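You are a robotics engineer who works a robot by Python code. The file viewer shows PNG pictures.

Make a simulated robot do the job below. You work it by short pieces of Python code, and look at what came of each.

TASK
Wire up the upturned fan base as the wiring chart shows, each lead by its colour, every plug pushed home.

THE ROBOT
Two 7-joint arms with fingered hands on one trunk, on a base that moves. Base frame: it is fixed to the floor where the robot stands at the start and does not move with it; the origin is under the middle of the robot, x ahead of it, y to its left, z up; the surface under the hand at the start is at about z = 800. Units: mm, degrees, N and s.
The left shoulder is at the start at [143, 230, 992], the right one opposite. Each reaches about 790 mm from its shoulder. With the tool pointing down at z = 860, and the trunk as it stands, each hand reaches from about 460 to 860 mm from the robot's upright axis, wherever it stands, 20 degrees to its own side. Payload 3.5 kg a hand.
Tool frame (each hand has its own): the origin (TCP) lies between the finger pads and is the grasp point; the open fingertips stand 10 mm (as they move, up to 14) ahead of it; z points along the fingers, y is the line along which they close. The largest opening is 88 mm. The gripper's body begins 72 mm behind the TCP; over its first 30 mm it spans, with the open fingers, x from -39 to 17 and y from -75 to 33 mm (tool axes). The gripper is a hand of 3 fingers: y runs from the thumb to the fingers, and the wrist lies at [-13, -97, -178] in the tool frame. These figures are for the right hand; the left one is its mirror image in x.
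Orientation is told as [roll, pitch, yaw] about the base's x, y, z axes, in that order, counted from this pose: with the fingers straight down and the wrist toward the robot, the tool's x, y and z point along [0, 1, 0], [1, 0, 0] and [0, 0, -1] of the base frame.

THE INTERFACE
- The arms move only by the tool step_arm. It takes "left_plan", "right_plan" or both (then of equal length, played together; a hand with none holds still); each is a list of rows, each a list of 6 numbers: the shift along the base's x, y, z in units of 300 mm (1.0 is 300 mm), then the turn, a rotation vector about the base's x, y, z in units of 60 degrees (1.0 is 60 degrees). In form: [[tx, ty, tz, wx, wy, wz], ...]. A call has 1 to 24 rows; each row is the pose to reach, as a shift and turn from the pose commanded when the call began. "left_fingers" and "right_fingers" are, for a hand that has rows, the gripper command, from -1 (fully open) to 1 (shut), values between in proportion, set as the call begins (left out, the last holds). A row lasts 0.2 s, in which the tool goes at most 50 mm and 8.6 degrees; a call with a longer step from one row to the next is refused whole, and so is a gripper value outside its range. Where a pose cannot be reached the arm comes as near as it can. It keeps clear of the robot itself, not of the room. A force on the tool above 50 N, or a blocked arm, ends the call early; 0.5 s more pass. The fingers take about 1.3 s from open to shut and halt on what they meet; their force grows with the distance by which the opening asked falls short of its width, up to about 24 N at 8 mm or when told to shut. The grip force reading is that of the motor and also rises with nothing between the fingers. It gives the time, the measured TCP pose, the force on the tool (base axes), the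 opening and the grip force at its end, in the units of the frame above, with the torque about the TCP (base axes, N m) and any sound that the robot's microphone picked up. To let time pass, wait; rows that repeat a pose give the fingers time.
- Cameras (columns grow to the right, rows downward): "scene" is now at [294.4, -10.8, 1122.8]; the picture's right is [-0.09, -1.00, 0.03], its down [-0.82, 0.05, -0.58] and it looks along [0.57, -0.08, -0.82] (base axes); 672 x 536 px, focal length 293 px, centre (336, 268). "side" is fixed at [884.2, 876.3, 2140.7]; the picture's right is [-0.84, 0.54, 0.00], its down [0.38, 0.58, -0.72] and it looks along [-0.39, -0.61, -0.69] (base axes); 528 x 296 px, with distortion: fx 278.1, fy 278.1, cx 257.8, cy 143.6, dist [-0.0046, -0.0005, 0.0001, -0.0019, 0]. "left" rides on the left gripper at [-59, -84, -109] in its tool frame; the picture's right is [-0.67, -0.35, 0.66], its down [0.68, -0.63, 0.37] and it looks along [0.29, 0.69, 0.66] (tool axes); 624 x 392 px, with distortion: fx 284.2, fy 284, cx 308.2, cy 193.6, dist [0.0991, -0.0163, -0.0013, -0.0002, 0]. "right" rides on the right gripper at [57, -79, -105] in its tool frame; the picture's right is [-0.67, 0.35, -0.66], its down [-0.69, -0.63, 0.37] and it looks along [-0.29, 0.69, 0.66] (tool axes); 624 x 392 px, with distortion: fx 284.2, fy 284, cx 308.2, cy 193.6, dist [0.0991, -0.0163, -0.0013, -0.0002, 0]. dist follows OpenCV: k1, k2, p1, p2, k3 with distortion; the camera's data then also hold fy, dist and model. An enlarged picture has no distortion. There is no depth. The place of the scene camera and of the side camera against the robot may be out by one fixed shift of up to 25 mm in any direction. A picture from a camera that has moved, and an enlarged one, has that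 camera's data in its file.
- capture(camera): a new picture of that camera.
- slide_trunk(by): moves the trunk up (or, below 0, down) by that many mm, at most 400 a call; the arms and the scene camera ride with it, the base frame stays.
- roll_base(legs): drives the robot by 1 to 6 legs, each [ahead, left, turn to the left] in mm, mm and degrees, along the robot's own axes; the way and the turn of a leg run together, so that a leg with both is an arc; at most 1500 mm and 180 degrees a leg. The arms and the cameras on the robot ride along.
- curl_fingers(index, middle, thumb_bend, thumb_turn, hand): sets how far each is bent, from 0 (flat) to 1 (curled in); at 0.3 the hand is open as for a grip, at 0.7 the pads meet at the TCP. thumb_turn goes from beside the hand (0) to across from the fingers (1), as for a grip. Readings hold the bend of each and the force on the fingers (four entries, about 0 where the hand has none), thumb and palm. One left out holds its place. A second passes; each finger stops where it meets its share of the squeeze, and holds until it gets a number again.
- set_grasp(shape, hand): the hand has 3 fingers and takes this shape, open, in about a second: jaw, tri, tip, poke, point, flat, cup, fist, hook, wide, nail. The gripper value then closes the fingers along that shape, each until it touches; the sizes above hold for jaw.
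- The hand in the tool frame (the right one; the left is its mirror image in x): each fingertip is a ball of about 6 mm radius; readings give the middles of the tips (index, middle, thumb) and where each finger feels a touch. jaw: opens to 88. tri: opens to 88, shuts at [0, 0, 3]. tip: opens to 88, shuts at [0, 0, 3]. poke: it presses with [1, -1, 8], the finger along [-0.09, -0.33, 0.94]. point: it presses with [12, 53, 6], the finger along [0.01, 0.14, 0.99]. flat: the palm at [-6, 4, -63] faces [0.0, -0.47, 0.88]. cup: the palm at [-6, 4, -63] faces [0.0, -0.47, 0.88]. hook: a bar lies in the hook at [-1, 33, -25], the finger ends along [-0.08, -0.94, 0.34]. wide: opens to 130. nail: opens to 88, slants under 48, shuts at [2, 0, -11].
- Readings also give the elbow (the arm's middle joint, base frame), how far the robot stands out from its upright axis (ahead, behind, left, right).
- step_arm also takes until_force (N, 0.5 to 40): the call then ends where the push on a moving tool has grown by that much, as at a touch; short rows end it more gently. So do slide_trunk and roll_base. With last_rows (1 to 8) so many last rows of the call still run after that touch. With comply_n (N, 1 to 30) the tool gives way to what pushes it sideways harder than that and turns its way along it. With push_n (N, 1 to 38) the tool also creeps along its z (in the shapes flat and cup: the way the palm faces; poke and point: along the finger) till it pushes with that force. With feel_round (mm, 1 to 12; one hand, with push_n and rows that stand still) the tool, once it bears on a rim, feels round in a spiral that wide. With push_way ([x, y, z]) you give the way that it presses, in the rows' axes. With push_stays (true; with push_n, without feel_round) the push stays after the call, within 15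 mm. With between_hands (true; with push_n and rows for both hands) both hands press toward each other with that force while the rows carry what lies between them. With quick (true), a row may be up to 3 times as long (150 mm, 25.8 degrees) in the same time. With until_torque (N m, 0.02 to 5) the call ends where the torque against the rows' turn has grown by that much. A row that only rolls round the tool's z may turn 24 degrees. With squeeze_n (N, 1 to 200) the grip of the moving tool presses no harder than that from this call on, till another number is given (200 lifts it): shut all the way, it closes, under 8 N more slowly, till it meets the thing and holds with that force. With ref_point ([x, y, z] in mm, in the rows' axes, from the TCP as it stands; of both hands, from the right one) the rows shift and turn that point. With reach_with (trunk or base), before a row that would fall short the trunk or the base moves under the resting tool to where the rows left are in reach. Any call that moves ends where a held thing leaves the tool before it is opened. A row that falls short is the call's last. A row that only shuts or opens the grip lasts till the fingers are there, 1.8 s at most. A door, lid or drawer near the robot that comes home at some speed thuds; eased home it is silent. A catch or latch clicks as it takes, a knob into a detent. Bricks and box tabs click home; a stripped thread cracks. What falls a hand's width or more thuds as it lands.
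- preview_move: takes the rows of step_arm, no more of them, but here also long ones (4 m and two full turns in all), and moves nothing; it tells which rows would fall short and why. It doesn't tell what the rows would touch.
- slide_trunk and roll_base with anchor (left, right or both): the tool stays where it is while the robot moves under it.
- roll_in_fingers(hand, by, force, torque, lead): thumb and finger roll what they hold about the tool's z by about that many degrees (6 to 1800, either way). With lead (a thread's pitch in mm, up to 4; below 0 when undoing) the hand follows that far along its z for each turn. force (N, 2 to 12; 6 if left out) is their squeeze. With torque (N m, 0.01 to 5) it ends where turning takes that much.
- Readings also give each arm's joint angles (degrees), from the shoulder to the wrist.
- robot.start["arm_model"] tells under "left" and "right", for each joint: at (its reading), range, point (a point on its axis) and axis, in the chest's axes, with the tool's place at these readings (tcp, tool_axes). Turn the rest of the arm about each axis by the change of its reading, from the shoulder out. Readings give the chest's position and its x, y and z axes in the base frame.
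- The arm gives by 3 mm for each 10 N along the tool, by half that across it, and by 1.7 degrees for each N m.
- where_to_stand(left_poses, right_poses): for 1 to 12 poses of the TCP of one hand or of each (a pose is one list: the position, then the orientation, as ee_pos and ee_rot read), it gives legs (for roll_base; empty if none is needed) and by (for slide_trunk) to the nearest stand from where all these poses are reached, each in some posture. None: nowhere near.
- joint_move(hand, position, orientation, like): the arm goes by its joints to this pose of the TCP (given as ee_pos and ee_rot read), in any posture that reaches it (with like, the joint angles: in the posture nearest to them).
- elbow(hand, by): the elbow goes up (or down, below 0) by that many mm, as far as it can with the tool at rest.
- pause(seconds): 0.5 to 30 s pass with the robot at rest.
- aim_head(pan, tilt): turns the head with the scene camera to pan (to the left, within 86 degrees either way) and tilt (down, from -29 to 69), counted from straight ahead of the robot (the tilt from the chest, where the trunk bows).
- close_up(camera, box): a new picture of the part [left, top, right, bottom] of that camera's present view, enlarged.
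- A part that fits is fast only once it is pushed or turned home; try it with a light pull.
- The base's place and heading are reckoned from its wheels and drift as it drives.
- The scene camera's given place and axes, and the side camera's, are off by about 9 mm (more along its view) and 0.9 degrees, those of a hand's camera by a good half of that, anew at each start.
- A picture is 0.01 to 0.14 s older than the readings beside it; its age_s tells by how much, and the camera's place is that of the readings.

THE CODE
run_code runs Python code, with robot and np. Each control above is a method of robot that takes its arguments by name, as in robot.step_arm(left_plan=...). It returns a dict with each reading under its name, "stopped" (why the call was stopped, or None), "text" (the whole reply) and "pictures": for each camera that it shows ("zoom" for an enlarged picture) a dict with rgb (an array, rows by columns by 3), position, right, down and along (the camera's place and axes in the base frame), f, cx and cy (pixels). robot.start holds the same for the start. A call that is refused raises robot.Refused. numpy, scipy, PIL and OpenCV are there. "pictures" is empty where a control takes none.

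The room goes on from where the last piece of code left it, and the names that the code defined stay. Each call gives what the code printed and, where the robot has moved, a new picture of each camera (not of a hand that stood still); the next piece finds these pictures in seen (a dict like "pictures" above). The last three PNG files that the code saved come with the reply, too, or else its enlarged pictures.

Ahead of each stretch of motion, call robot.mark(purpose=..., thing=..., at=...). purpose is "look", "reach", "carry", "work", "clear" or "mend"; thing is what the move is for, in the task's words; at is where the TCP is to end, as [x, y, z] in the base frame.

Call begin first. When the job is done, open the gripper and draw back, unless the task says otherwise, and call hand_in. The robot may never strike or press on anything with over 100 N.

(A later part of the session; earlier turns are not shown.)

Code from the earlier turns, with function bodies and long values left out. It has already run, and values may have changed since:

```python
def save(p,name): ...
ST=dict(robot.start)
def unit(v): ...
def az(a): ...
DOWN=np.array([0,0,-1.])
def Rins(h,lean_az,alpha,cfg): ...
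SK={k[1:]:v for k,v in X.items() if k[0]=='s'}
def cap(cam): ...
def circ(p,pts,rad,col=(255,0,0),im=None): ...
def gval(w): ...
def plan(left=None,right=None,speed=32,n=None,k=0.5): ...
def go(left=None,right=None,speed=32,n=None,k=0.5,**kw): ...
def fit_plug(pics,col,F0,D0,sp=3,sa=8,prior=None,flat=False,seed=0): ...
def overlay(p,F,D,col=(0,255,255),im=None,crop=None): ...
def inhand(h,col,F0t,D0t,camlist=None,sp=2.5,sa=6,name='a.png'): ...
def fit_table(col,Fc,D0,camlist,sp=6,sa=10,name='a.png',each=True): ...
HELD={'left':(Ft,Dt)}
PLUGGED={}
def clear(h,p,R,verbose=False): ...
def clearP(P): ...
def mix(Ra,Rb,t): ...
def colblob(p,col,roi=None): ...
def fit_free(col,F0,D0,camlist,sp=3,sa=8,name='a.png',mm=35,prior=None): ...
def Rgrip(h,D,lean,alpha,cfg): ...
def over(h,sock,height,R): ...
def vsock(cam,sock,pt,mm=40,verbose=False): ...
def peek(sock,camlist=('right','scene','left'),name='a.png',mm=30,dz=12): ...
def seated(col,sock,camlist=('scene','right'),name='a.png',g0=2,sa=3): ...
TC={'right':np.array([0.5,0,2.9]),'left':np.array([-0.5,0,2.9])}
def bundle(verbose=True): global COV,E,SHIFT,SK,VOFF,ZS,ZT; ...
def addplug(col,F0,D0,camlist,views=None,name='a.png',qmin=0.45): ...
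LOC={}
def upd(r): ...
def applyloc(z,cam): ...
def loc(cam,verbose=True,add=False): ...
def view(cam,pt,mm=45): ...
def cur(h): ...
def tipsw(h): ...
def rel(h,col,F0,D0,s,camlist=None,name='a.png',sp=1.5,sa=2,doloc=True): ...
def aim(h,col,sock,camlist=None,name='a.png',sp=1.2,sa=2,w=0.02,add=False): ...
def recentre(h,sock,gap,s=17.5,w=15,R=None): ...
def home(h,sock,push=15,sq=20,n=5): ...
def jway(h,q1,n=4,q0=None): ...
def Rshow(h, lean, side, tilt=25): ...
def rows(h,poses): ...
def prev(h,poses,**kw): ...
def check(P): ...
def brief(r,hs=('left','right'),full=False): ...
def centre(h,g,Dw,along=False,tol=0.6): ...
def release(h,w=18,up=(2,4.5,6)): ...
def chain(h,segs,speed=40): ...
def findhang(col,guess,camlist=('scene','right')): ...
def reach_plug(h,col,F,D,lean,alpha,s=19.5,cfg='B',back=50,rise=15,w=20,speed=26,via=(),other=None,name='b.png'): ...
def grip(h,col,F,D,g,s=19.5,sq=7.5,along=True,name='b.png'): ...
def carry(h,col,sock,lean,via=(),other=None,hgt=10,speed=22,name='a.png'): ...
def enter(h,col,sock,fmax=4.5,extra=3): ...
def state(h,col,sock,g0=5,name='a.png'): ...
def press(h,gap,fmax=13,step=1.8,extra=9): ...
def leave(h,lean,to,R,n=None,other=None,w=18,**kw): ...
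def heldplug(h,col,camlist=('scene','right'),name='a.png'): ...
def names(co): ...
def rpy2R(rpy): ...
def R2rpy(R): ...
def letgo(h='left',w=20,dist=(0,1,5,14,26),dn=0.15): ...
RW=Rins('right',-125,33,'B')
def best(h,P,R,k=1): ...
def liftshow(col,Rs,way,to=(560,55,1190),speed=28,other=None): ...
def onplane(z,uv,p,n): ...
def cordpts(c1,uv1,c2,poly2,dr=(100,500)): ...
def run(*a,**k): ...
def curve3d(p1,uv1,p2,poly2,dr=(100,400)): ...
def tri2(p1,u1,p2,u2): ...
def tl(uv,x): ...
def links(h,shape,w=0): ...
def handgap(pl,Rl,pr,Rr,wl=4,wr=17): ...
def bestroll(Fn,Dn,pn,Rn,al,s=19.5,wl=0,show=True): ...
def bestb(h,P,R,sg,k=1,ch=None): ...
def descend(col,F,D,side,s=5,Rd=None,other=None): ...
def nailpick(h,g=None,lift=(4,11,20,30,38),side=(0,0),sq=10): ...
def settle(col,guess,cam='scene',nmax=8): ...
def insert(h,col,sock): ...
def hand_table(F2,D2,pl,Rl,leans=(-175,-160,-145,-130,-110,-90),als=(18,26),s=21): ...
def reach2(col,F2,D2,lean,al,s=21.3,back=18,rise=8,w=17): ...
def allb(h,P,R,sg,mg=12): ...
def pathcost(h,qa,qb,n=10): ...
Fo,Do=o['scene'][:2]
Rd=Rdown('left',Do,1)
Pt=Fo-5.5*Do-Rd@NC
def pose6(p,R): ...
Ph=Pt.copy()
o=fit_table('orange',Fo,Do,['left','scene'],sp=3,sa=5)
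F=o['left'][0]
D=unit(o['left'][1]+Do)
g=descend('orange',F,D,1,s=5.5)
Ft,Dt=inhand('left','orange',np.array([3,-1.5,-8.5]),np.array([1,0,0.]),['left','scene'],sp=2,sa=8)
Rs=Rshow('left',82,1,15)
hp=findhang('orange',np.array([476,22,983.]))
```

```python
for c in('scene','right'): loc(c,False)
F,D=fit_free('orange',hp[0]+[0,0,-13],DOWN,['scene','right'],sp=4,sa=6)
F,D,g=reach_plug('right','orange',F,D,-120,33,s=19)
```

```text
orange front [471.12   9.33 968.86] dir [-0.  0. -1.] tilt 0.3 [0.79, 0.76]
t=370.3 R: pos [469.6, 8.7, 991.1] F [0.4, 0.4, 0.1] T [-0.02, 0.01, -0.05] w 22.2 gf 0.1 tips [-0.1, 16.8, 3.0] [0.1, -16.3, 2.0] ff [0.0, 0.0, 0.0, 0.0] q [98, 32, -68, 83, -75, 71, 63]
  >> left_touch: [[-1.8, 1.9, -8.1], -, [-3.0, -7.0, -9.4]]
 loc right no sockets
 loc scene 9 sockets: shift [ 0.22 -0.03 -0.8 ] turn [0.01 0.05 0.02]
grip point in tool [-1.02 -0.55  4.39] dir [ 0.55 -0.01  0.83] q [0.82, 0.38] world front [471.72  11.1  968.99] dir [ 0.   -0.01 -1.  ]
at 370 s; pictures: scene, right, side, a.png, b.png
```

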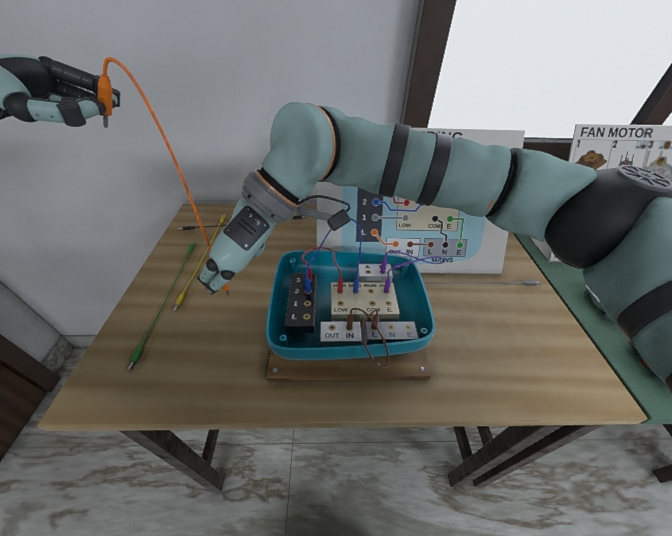

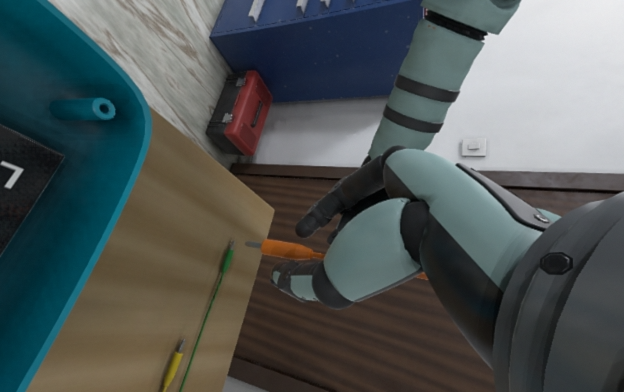

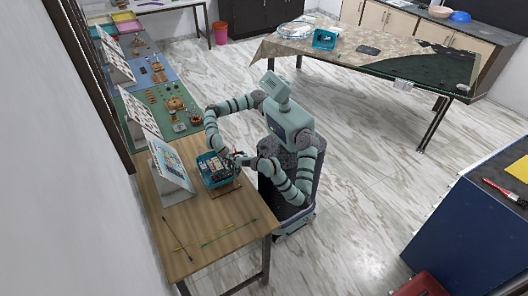

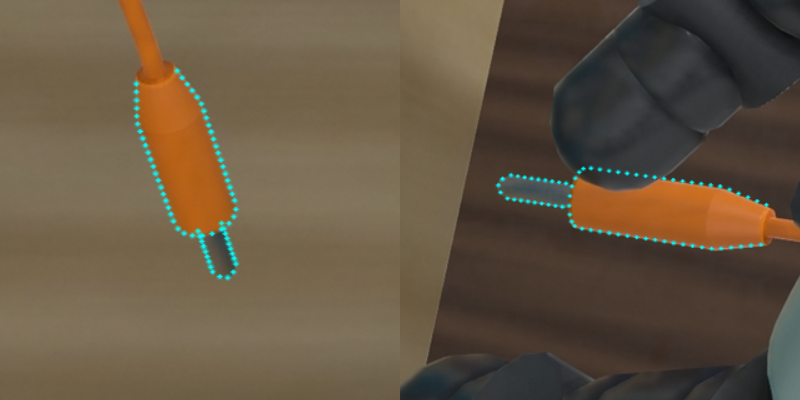

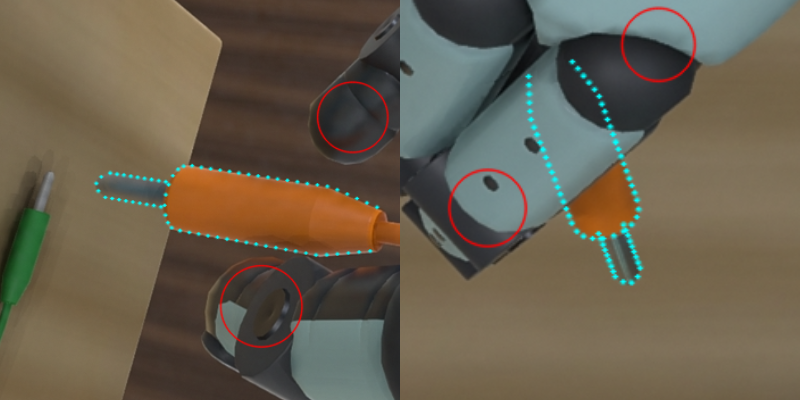

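```python
def grip(h,col,F,D,g,s=19.5,sq=7.5,along=True,name='b.png',tol=0.9):
    for i in range(2):
        Dt=cur(h)[1].T@D; e=g-TC[h]; ex=(e-Dt*(e@Dt)); off=np.sign(ex[0])*np.hypot(ex[0],ex[2])
        if abs(off)<tol and abs(ex[1])<2.5 and (not along or abs(e@Dt)<2.2): break
        p0,Ra=cur(h); d=Ra@(e if along and abs(e@Dt)>1.2 else ex); run({h:[(p0+d,Ra)]*2},quiet=True)
        F,D,g=rel(h,col,F,D,s,name=name,sp=1.5,sa=3); tol+=0.4
    r=run({h:[cur(h)]},**{h[0]+'f':1},squeeze_n=sq)
    F,D,g=rel(h,col,F,D,s,name=name,sp=1.5,sa=5); p,R=cur(h); HELD[h]=(R.T@(F-p),R.T@D)
    Ft,Dt=HELD[h]; print('axis at z=2.9:',Ft+Dt*(2.9-Ft[2])/Dt[2],'s = %.1f'%((Ft[2]-2.9)/Dt[2])); return F,D,g
F,D,g=grip('right','orange',F,D,g,s=19)
```

```text
loc right no sockets
 loc scene 10 sockets: shift [ 0.22 -0.04 -0.82] turn [0.01 0.05 0.01]
grip point in tool [ 1.03 -0.32  3.24] dir [ 0.55 -0.    0.83] q [0.78, 0.38] world front [471.82  11.07 968.72] dir [-0. -0. -1.]
t=372.6 R: pos [471.0, 10.4, 991.1] F [0.7, 0.6, 0.8] T [-0.02, -0.01, 0.02] w 6.8 gf 7.1 tips [1.8, 8.0, 2.7] [0.4, -8.2, 2.2] ff [6.4, 0.0, 6.5, 0.0] q [98, 31, -68, 83, -75, 71, 63]
  >> left_touch: [[-2.3, 2.0, -7.5], -, [-1.0, -5.7, -7.1]] | right_mean force: [-0.02, 0.02, 0.03] | right_touch: [[1.3, 5.8, 2.6], -, [0.8, -3.6, 1.5]]
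 loc right no sockets
 loc scene 10 sockets: shift [ 0.21 -0.06 -0.82] turn [0.01 0.05 0.  ]
grip point in tool [0.91 0.18 4.16] dir [ 0.55 -0.06  0.83] q [0.7, 0.37] world front [472.58  11.18 968.16] dir [ 0.05 -0.03 -1.  ]
axis at z=2.9: [0.08 0.28 2.9 ] s = 20.5
at 373 s; pictures: scene, right, side, b.png
```

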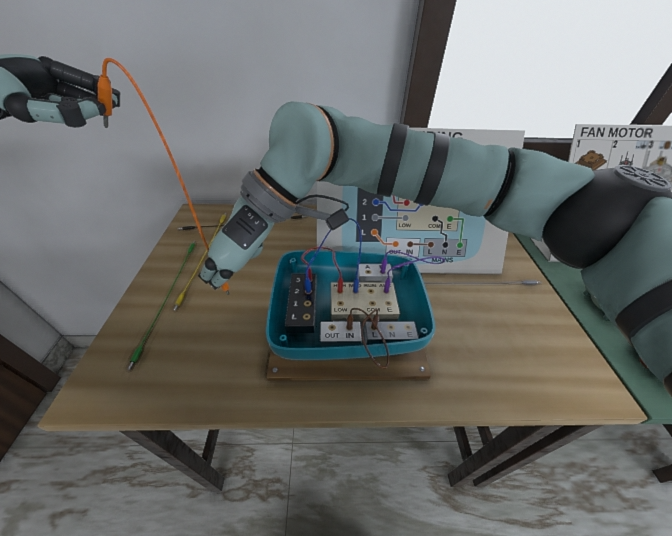

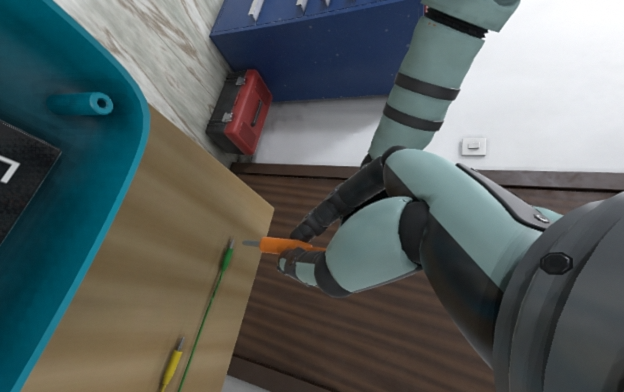

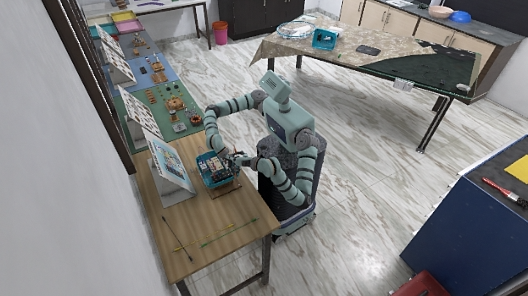

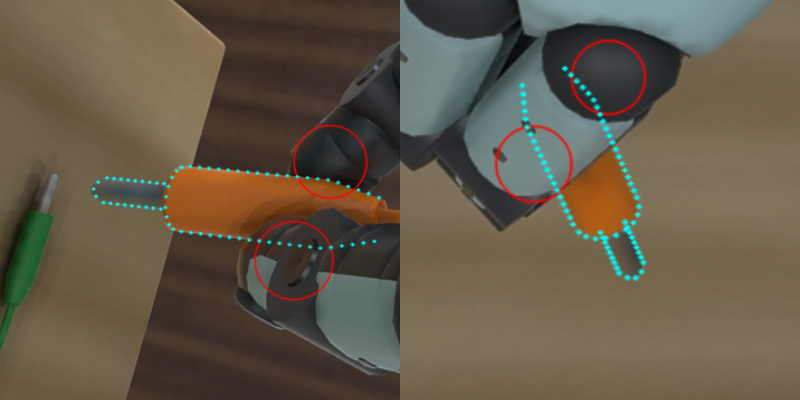

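```python
T,Dd=carry('right','orange','OUT',-108,via=[(452,-70,1000)],other={'left':[((478,30,1110),Rs),((478,0,1015),Rs)]},speed=24)
```

```text
t=374.7 L: pos [476.5, -1.3, 1016.5] F [0.4, -0.6, -0.6] T [-0.04, -0.02, 0.03] w 2.2 gf 7.9 tips [-3.2, 4.8, -9.6] [-2.0, -10.2, -11.4] ff [7.0, 0.0, 7.4, 0.0] q [30, 28, 6, 122, 100, -79, 78]
 R: pos [445.0, -135.5, 946.5] F [0.5, 0.3, 0.1] T [-0.01, 0.0, 0.03] w 7.2 gf 7.4 tips [1.8, 8.0, 2.7] [0.4, -8.2, 2.2] ff [6.4, 0.1, 6.4, 0.1] q [85, 51, -67, 95, -70, 86, 36]
  >> left_touch: [[-0.9, 2.1, -7.7], -, [-2.0, -6.2, -7.4]] | right_touch: [[1.3, 5.3, 3.3], -, [0.1, -4.3, 1.6]]
 loc right 7 sockets: shift [-0.36 -0.29  1.02] turn [ 0.01  0.03 -0.04]
 loc scene 5 sockets: shift [ 0.17 -0.03 -0.76] turn [0.01 0.06 0.02]
tip - socket [-0.14 -0.04  9.77] dir [-0.01  0.04 -1.  ] tilt 2.4 q [0.71, 0.19] in hand [11.6  -1.82 20.48] [ 0.52 -0.05  0.85]
at 375 s; pictures: scene, right, left, side, a.png
```

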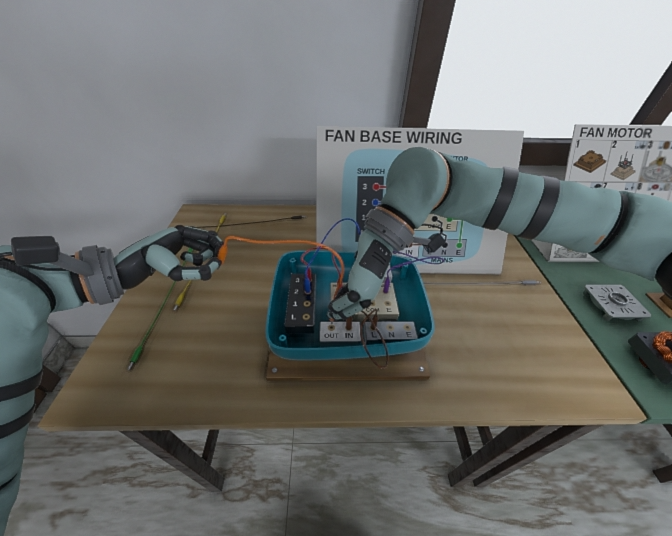

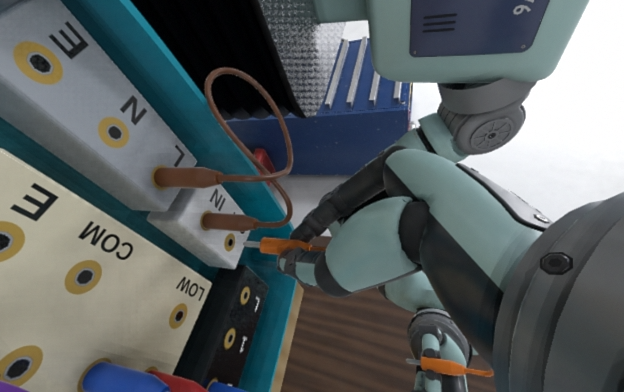

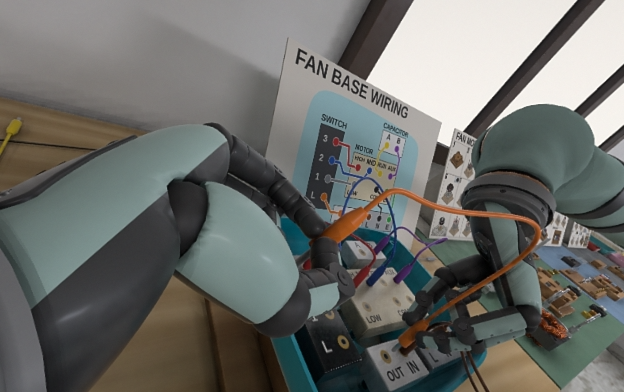

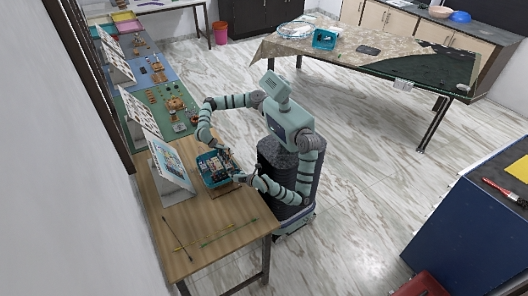

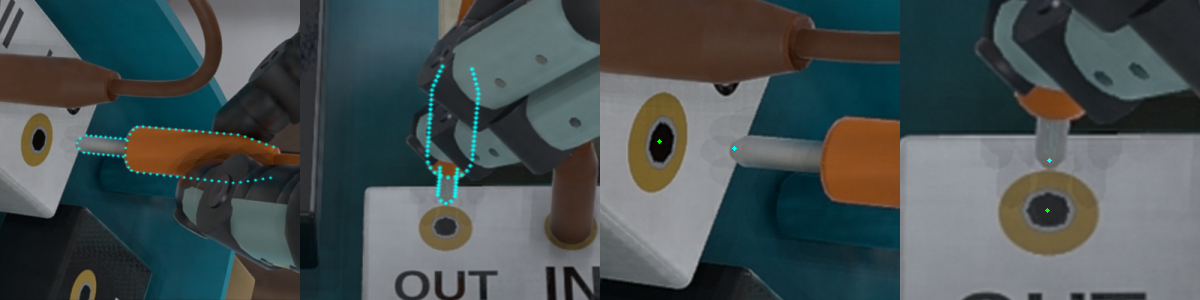

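```python
STC=['scene','left']
def state(h,col,sock,g0=5,name='a.png'):
    cs=[h]+[c for c in STC if c!=h]
    for c in cs: loc(c,False)
    S=SK[sock]; p,R=cur(h)
    zs_=[z for z in(view(c,S+[0,0,14],30) for c in cs) if z is not None]
    def pr(F,D):
        k=(F[:,2]-S[2])/-D[:,2]; e=F+D*k[:,None]-S; return 0.03*(e[:,0]**2+e[:,1]**2)+0.3*np.maximum(0,S[2]-0.7-F[:,2])**2
    F,D,q=fit_plug(zs_,col,S+[0,0,g0],DOWN,2.5,3,prior=pr)
    save(np.hstack([overlay(z,F,D,crop=26,im=circ(z,tipsw(h)[[0,2]],5)) for z in zs_]),name)
    Ft,Dt=R.T@(F-p),R.T@D; s=(Ft[2]-2.9)/Dt[2]; g=Ft-Dt*s
    print(sock,'gap %.1f'%(F-S)[2],'side',(F-S)[:2],'tilt %.1f'%np.degrees(np.arccos(-D[2])),'| axis in pinch',g[:2],'s %.1f'%s,q); return F,D,g,s
print(insert('right','orange','OUT'))
```

```text
t=377.6 R: pos [445.5, -135.1, 928.0] F [0.4, 0.1, 1.0] T [0.0, -0.01, 0.0] w 7.2 gf 6.9 tips [1.8, 8.0, 2.7] [0.4, -8.2, 2.2] ff [6.6, 0.0, 6.8, 0.0] q [85, 50, -68, 95, -72, 84, 38]
  >> left_touch: [[-0.5, 1.6, -7.6], -, [-2.0, -5.8, -8.1]] | right_touch: [[0.4, 5.5, 3.0], -, [0.6, -4.8, 1.4]] | stopped in row 12 (right hand): the force on the tool changed by as much as was asked; the commanded pose now 
OUT gap 5.7 side [-0.19 -0.28] tilt 4.3 | axis in pinch [-0.26  1.84] s 20.0 [0.55, 0.08, 0.49]
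t=379.3 R: pos [443.8, -134.1, 918.0] F [2.4, 0.5, 9.1] T [0.05, 0.0, -0.03] w 7.4 gf 8.1 tips [1.8, 8.0, 2.7] [-1.9, -7.9, 2.0] ff [6.5, 0.0, 8.1, 0.0] q [84, 50, -69, 95, -72, 84, 37]
  >> left_touch: [[-1.0, 2.5, -7.7], -, [-1.9, -6.4, -8.4]] | right_touch: [[0.9, 4.0, 3.2], -, [-0.9, -3.7, 1.4]]
OUT gap 4.3 side [-0.51 -0.18] tilt 5.0 | axis in pinch [1.03 1.3 ] s 10.1 [0.48, 0.07, 0.47]
False
at 379 s; pictures: scene, right, side, a.png
```

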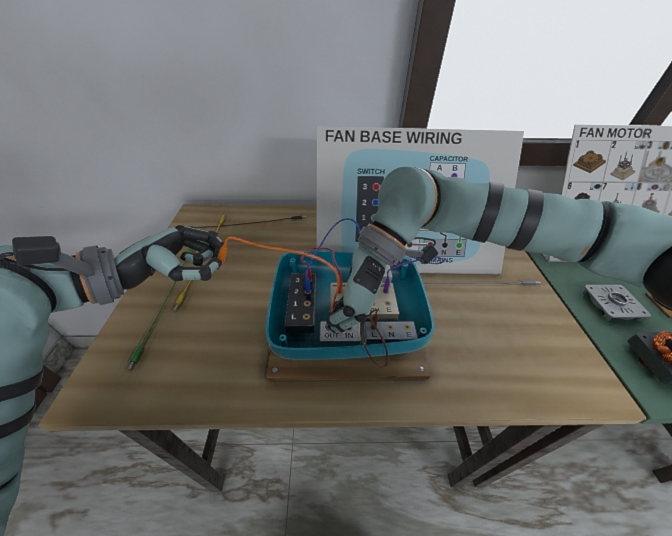

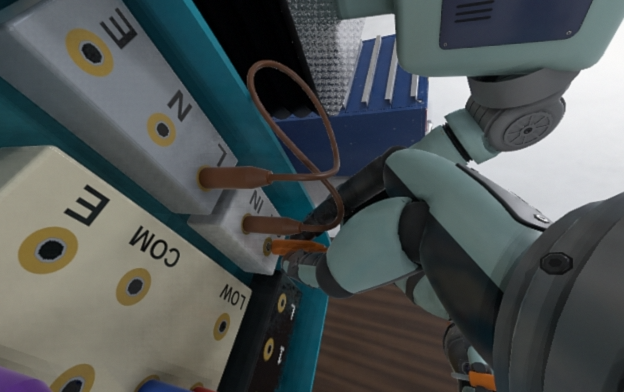

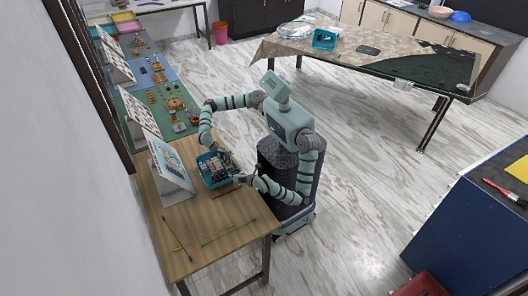

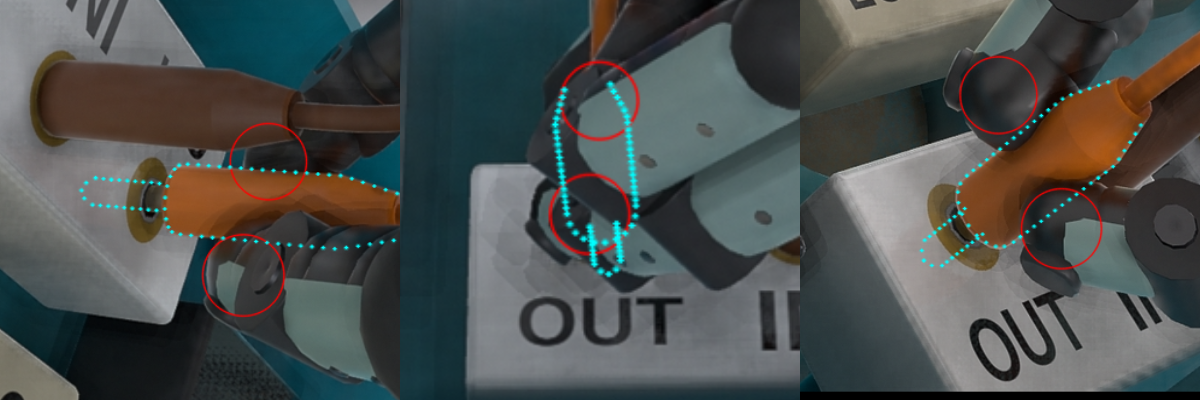

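```python
def regrip(h,col,sock,gap,s=20,w=14,R=None,bias=(0,0,0)):
    p0,Ra=cur(h); R=Ra if R is None else R; Pg=SK[sock]+[0,0,gap+s]+np.array(bias)-R@TC[h]
    run({h:[(p0+(Pg-p0)*t,mix(Ra,R,t)) for t in(0.1,0.3,0.7,1,1)]},**{h[0]+'f':gval(w)},quiet=True)
    return state(h,col,sock,gap)
Fs,Ds,g,s_=regrip('right','orange','OUT',4.3,bias=(-0.4,-0.2,0))
```

```text
OUT gap 4.4 side [-0.3  -0.45] tilt 3.3 | axis in pinch [ 1.53 -0.91] s 15.4 [0.53, 0.06, 0.53]
at 381 s; pictures: scene, right, side, a.png
```

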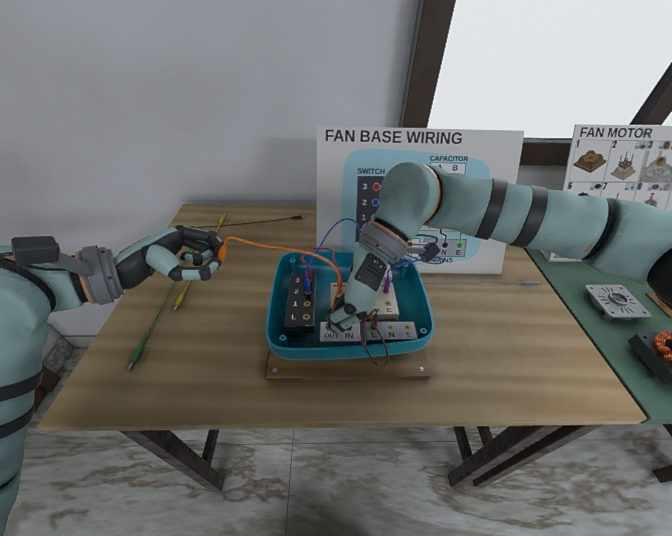

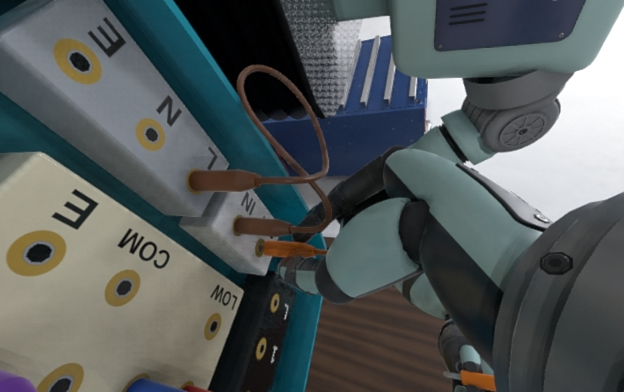

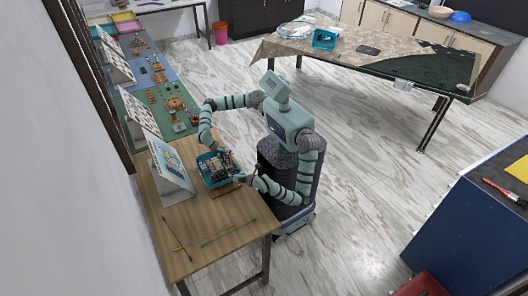

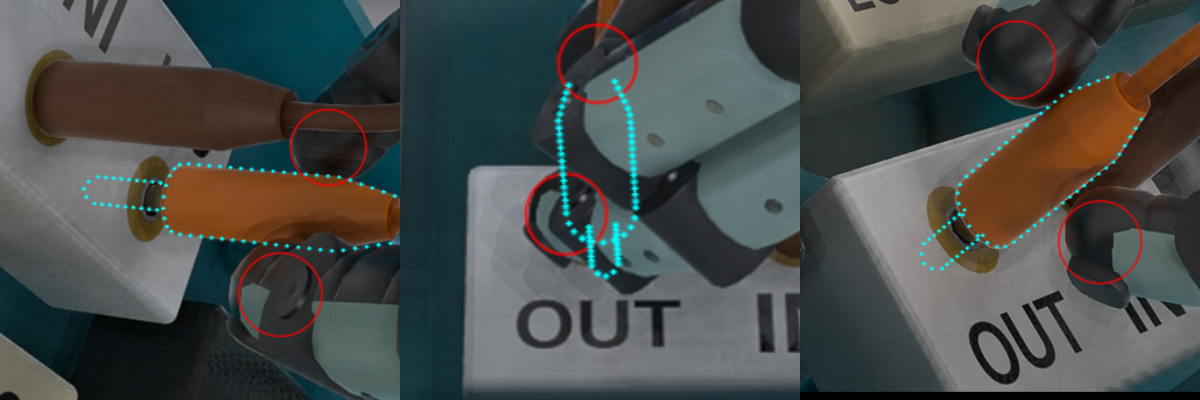

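```python
p0,Ra=cur('right'); Pg=Fs-Ds*20.5+[0.4,0.3,0]-Ra@TC['right']
run({'right':[(Pg,Ra)]*2},quiet=True); Fs,Ds,g,s_=state('right','orange','OUT',4.3)
if abs(g[0]-0.2)<1.2:
    r=run({'right':[cur('right')]*2},rf=1,squeeze_n=10); Fs,Ds,g,s_=state('right','orange','OUT',4.3)
    if ST['right_grip_force']>8 and abs(g[0])<1.8:
        r=press('right',4.3,fmax=15,extra=8); Fs,Ds,g,s_=state('right','orange','OUT',1)
```

```text
OUT gap 4.4 side [-0.18 -0.6 ] tilt 5.0 | axis in pinch [-1.44 -1.12] s 22.8 [0.54, 0.06, 0.49]
at 382 s; pictures: scene, right, side, a.png
```

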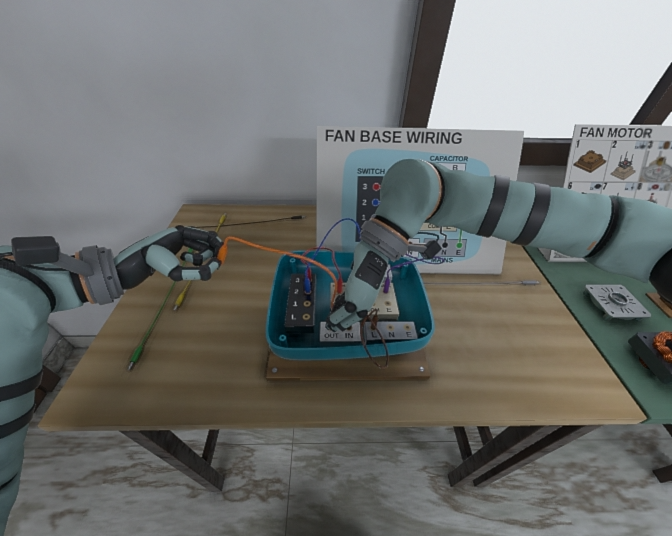

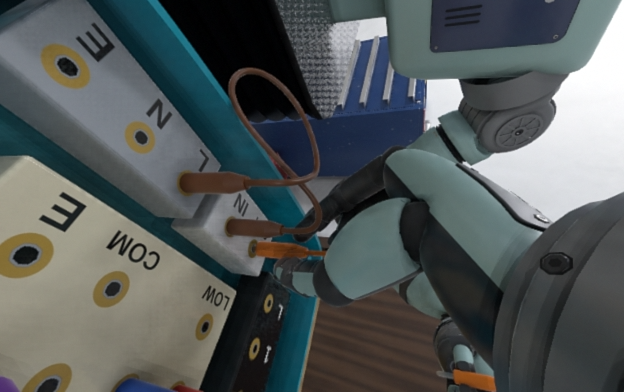

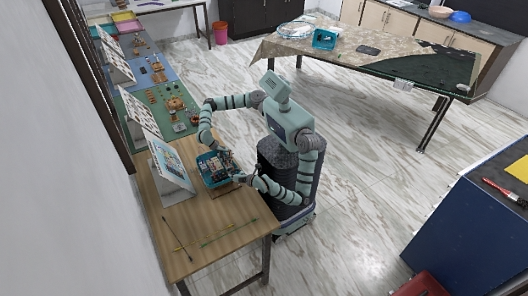

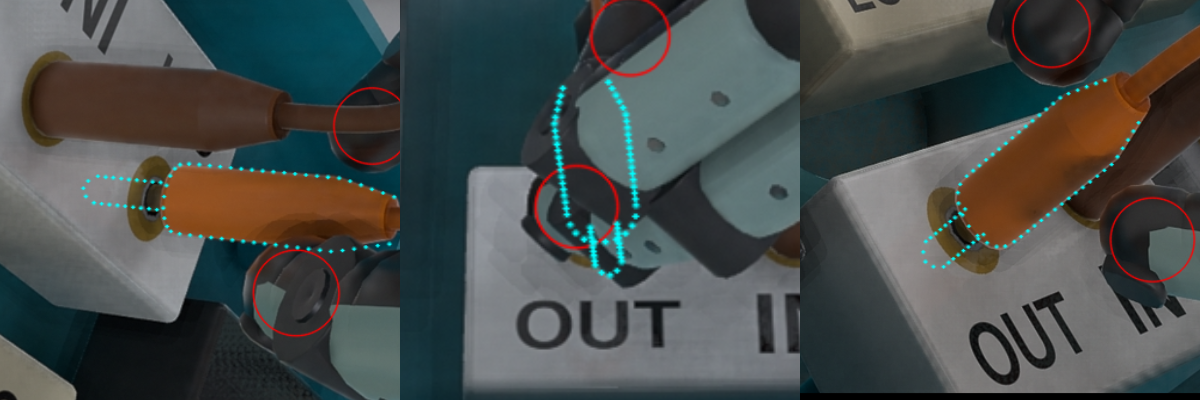

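```python
STC=['left']
for i in range(2): Fs,Ds,g,s_=state('right','orange','OUT',4.3+0.3*i)
p,R=cur('right'); Ft_,Dt_=R.T@(SK['OUT']+[0,0,4.4]-p),R.T@DOWN; s0=(Ft_[2]-2.9)/Dt_[2]; print('socket axis in pinch',Ft_-Dt_*s0,s0,Ds,LOC.get('left'))
```

```text
OUT gap 4.3 side [-0.23 -0.26] tilt 3.1 | axis in pinch [-0.99 -1.35] s 22.6 [0.55, 0.48]
OUT gap 4.3 side [-0.23 -0.24] tilt 2.8 | axis in pinch [-0.9 -1.4] s 22.5 [0.55, 0.48]
socket axis in pinch [-0.37 -2.38  2.9 ] 22.095524018660026 [ 0.02 -0.04 -1.  ] (array([-0.05,  0.45, -0.27]), array([[ 1., -0.,  0.],
       [ 0.,  1., -0.],
       [-0.,  0.,  1.]]))
at 382 s; pictures: a.png
```

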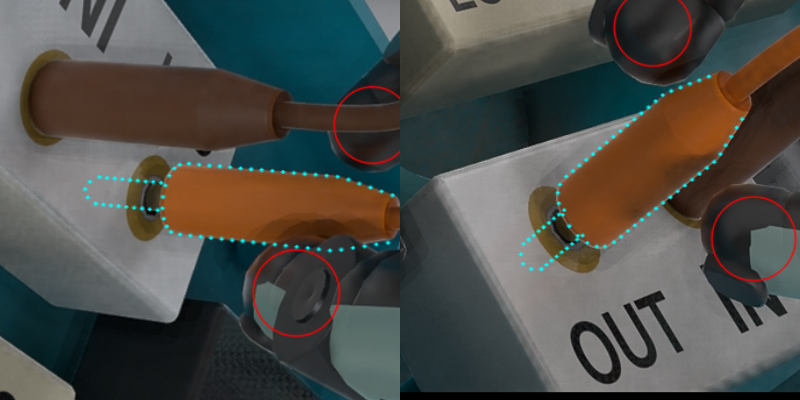

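```python
p0,Ra=cur('right'); d=Ra@np.array([-0.6,-0.5,0]); d[2]=-1.0
r=run({'right':[(p0+d,Ra)]*5},rf=1,squeeze_n=10); Fs,Ds,g,s_=state('right','orange','OUT',4.3)
if ST['right_grip_force']>8 and abs(g[0])<1.8:
    r=press('right',4.3,fmax=15,extra=8); Fs,Ds,g,s_=state('right','orange','OUT',1)
```

```text
t=383.0 R: pos [443.9, -135.4, 928.2] F [-1.6, 0.4, 1.6] T [0.03, 0.04, -0.01] w 4.1 gf 10.4 tips [3.7, 6.5, 3.5] [0.5, -10.4, 1.6] ff [9.7, 0.0, 8.7, 0.0] q [85, 50, -68, 96, -72, 84, 38]
  >> left_touch: [[-1.6, 2.2, -8.0], -, [-1.9, -6.5, -7.8]] | right_mean force: [-0.4, 0.53, 0.86] | right_touch: [[1.6, 3.1, 4.6], -, [0.4, -5.2, 2.0]]
OUT gap 4.4 side [-0.1  -0.29] tilt 1.6 | axis in pinch [-0.48 -0.32] s 20.9 [0.52, 0.44]
t=384.5 R: pos [444.2, -135.9, 921.1] F [-0.1, -0.1, 10.8] T [0.0, 0.06, -0.03] w 4.2 gf 10.6 tips [2.8, 5.6, 3.1] [-2.3, -10.8, 2.1] ff [10.5, 0.1, 10.8, 0.0] q [85, 50, -69, 95, -72, 84, 37]
  >> left_touch: [[-1.5, 2.7, -7.6], -, [-1.2, -6.2, -8.4]] | right_touch: [[2.5, 3.2, 4.4], -, [-1.2, -5.3, 2.2]] | heard: snap
OUT gap 0.2 side [-0.04 -0.11] tilt 2.1 | axis in pinch [-1.32  0.38] s 19.2 [0.47, 0.38]
at 384 s; pictures: scene, right, side, a.png
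```

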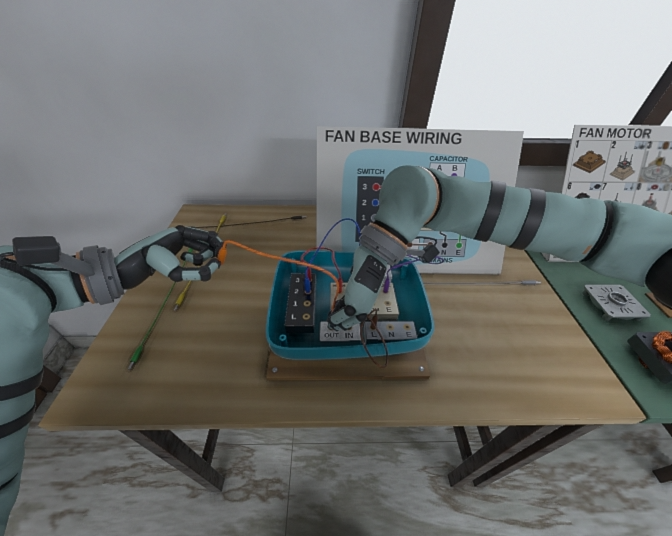

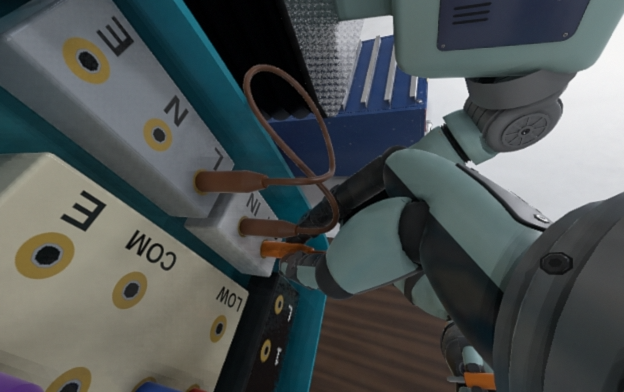

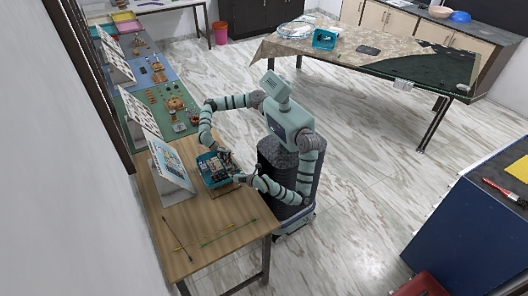

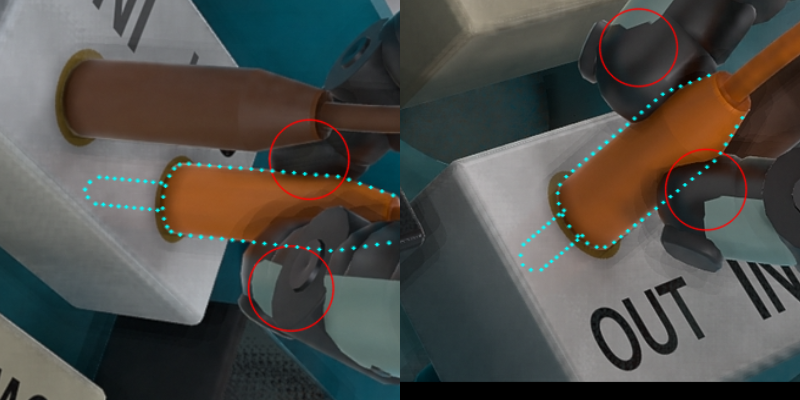

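```python
PLUGGED['OUT']='orange'; STC=['scene','left']
F2,D2=heldplug('left','orange',('scene','right'),name='b.png'); pl,Rl=cur('left'); print(ST['left_fingertips'])
hand_table(F2,D2,pl,Rl)
print(cordpts('scene',[(232,240),(260,248),(290,259),(320,268),(336,280)],'left',[(368,208),(385,195),(400,193),(430,208),(470,225),(510,245),(515,265),(480,300),(440,325)],(250,500)))
save(cap('left'),'a.png')
```

```text
orange front [ 476.35    8.36 1013.65] dir [ 0.17  0.41 -0.9 ] tilt 26.2 [0.63, 0.64]
in left [ 3.35 -0.59 -7.25] [ 0.98  0.11 -0.18]
[[-3.2, 4.8, -9.6], [7.2, -1.0, -48.7], [-0.7, -9.8, -11.6]]
18 [(-175, 5.3, 27), (-160, 4.0, 35), (-145, 2.3, 42), (-130, 1.2, 50), (-110, 1.2, 61), (-90, 3.7, 54)]
26 [(-175, 5.3, 15), (-160, 4.0, 30), (-145, 2.4, 36), (-130, 1.2, 44), (-110, 1.2, 57), (-90, 3.6, 57)]
[(array([ 477.,  -15., 1049.]), np.float64(0.3)), (array([ 453.,  -51., 1055.]), np.float64(0.3)), (array([ 437.,  -85., 1050.]), np.float64(0.1)), (array([ 436., -118., 1036.]), np.float64(0.3)), (array([ 436., -137., 1014.]), np.float64(0.5))]
at 384 s; pictures: b.png, a.png
```

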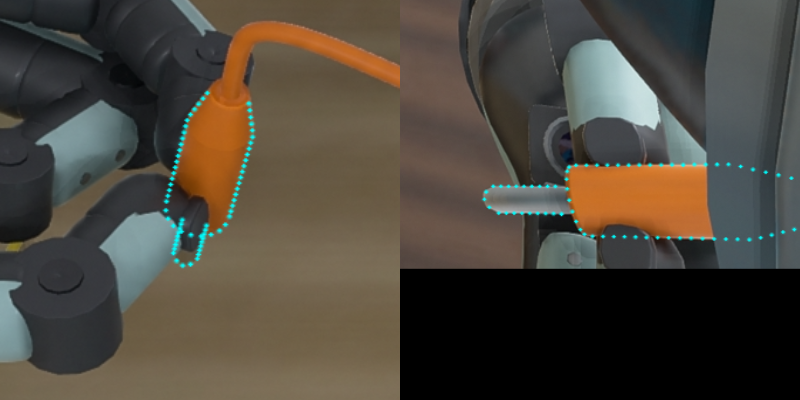

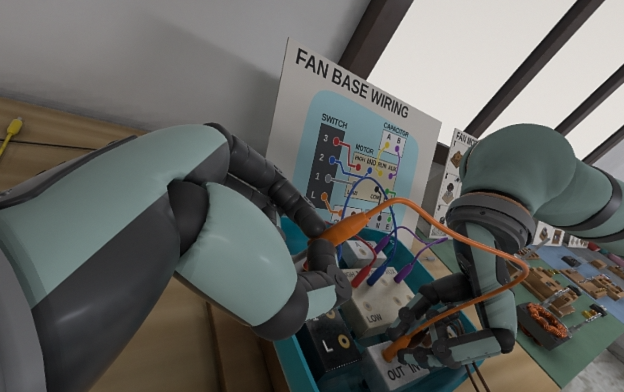

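```python
Rs=Rshow('left',95,1,15); PL=np.array([505,-5,1015.]); Ftl,Dtl=HELD['left']; Fn,Dn=PL+Rs@Ftl,Rs@Dtl
Rg=Rgrip('right',Dn,-162,20,'B'); Pg=Fn-21*Dn-Rg@TC['right']; print(handgap(PL,Rs,Pg,Rg,6,17),best('right',Pg,Rg))
robot.mark(purpose='clear',thing='orange lead',at=[float(v) for v in Pg+az(-162)*40])
release('right',15,up=(2.5,5.5,8)); HELD.pop('right',None); p0,Ra=cur('right')
robot.mark(purpose='reach',thing='orange lead',at=[float(v) for v in Pg])
P_=plan(right=[(p0+az(-108)*14+[0,0,35],Ra),((412,-150,1035),mix(Ra,Rg,0.25)),((410,-70,1065),mix(Ra,Rg,0.75)),(Pg+az(-162)*40+[0,0,12],Rg)],left=[(PL,Rs)],speed=28,k=0.8)
print(check(P_),min(handgap(*a,*b) for a,b in zip(P_['left'],P_['right']))); r=run(P_,rf=gval(17))
F2,D2=heldplug('left','orange',('scene','right','left'),name='b.png')
```

```text
5.25567845152207 [([105, 48, -84, 101, -60, 17, 118], 43)]
every row is in reach 21.701976326747708
t=389.1 L: pos [505.5, -4.5, 1015.3] F [1.1, 0.0, -0.2] T [-0.01, 0.01, -0.01] w 1.7 gf 7.8 tips [-3.0, 5.3, -10.6] [-1.3, -10.3, -11.8] ff [6.6, 0.0, 7.2, 0.0] q [30, 23, 4, 126, 80, -77, 87]
 R: pos [462.5, -20.9, 1049.3] F [0.1, -0.1, 0.9] T [0.0, 0.01, 0.0] w 19.3 gf 0.0 tips [-0.2, 15.8, 3.5] [-1.8, -14.5, 1.3] ff [0.0, 0.0, 0.1, 0.1] q [101, 52, -75, 113, -92, 23, 148]
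  >> left_touch: [[-0.6, 2.1, -7.2], -, [-1.1, -5.7, -7.4]]
orange front [ 502.25    2.52 1013.41] dir [-0.05  0.44 -0.9 ] tilt 26.2 [0.3, 0.67, 0.36]
in left [ 3.23 -1.43 -6.28] [ 0.98 -0.01 -0.2 ]
at 389 s; pictures: scene, right, left, side, b.png
```

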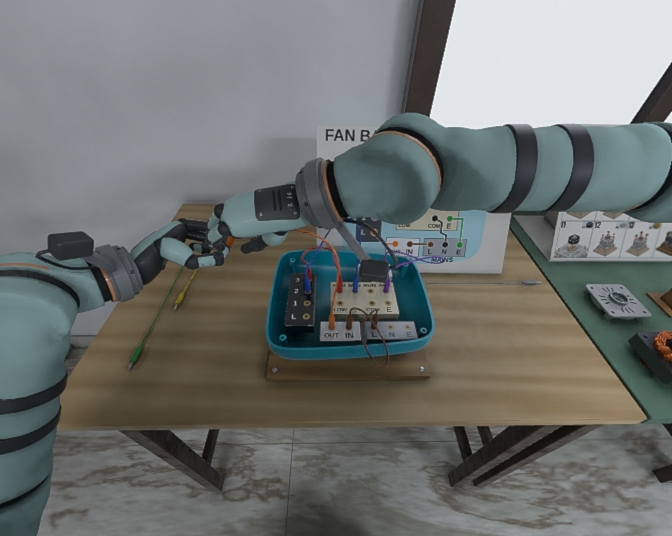

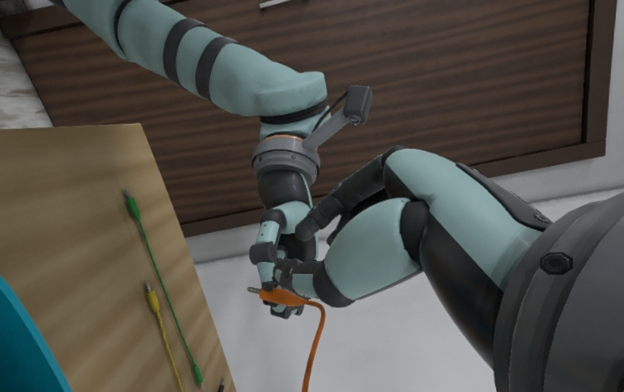

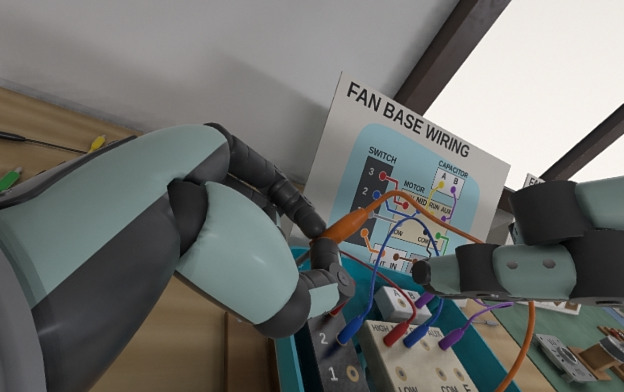

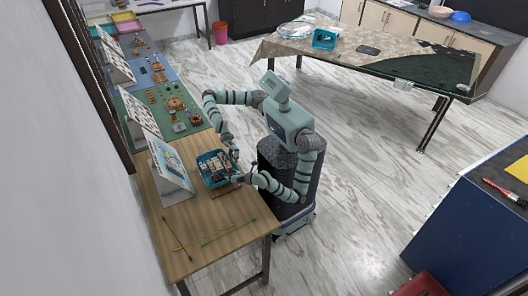

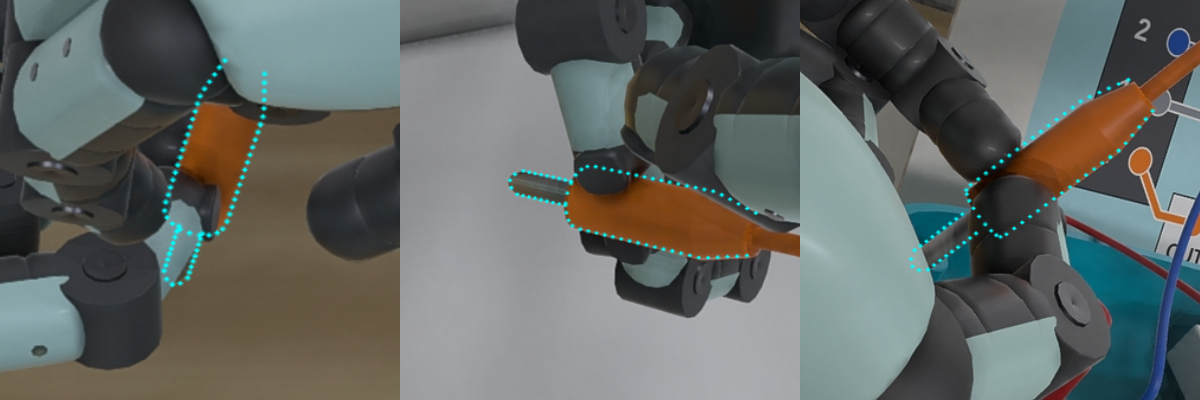

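```python
def solo(h,col,F,D,s,sp=1.5):
    z=view(h,F-D*10,30); p,R=cur(h); out=[]
    for seed in range(3):
        F1,D1,q=fit_plug([z],col,F,D,sp,0.4,seed=seed); out.append(R.T@(F1-D1*s-p))
    print('solo',np.round(out,2).tolist(),q); return np.mean(out,0)
def reach2(col,F2,D2,lean,al,s=21.3,back=18,rise=8,w=17,cl=None):
    pl,Rl=cur('left'); Rg=Rgrip('right',D2,lean,al,'B'); Pg=F2-s*D2-Rg@TC['right']
    P_=plan(right=[(Pg+az(lean)*back-D2*rise,Rg),(Pg,Rg)],speed=14,k=0.9); gp=min(handgap(pl,Rl,*w_,6,w) for w_ in P_['right']); print('gap',gp); assert gp>3.5
    robot.mark(purpose='reach',thing=col+' lead',at=[float(v) for v in Pg])
    r=run(P_,rf=gval(w)); return rel('right',col,F2,D2,s,camlist=cl,name='b.png',sp=2,sa=3)
F2,D2,g=reach2('orange',F2,D2,-162,20,s=21,cl=['right','left'])
gs=solo('right','orange',F2,D2,21)
```

```text
gap 5.940090941136124
t=390.2 R: pos [502.0, -7.4, 1034.6] F [0.6, -0.2, -0.4] T [-0.01, 0.02, -0.01] w 19.3 gf 0.1 tips [-0.2, 15.8, 3.5] [-1.8, -14.5, 1.3] ff [0.1, 0.0, 0.1, 0.0] q [94, 44, -67, 97, -73, 36, 119]
  >> left_touch: [[-1.1, 1.5, -6.6], -, [-0.9, -5.9, -7.0]]
 loc right no sockets
 loc left 3 sockets: shift [-1.23  0.37 -0.18] turn [0.01 0.03 0.01]
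grip point in tool [-0.44 -0.18  2.17] dir [0.35 0.01 0.94] q [0.69, 0.36] world front [ 501.76    2.8  1014.09] dir [-0.06  0.44 -0.9 ]
solo [[-1.46, 1.48, 4.84], [-1.3, 1.23, 4.44], [-1.22, 1.1, 4.26]] [0.73]
at 390 s; pictures: scene, right, side, b.png
```

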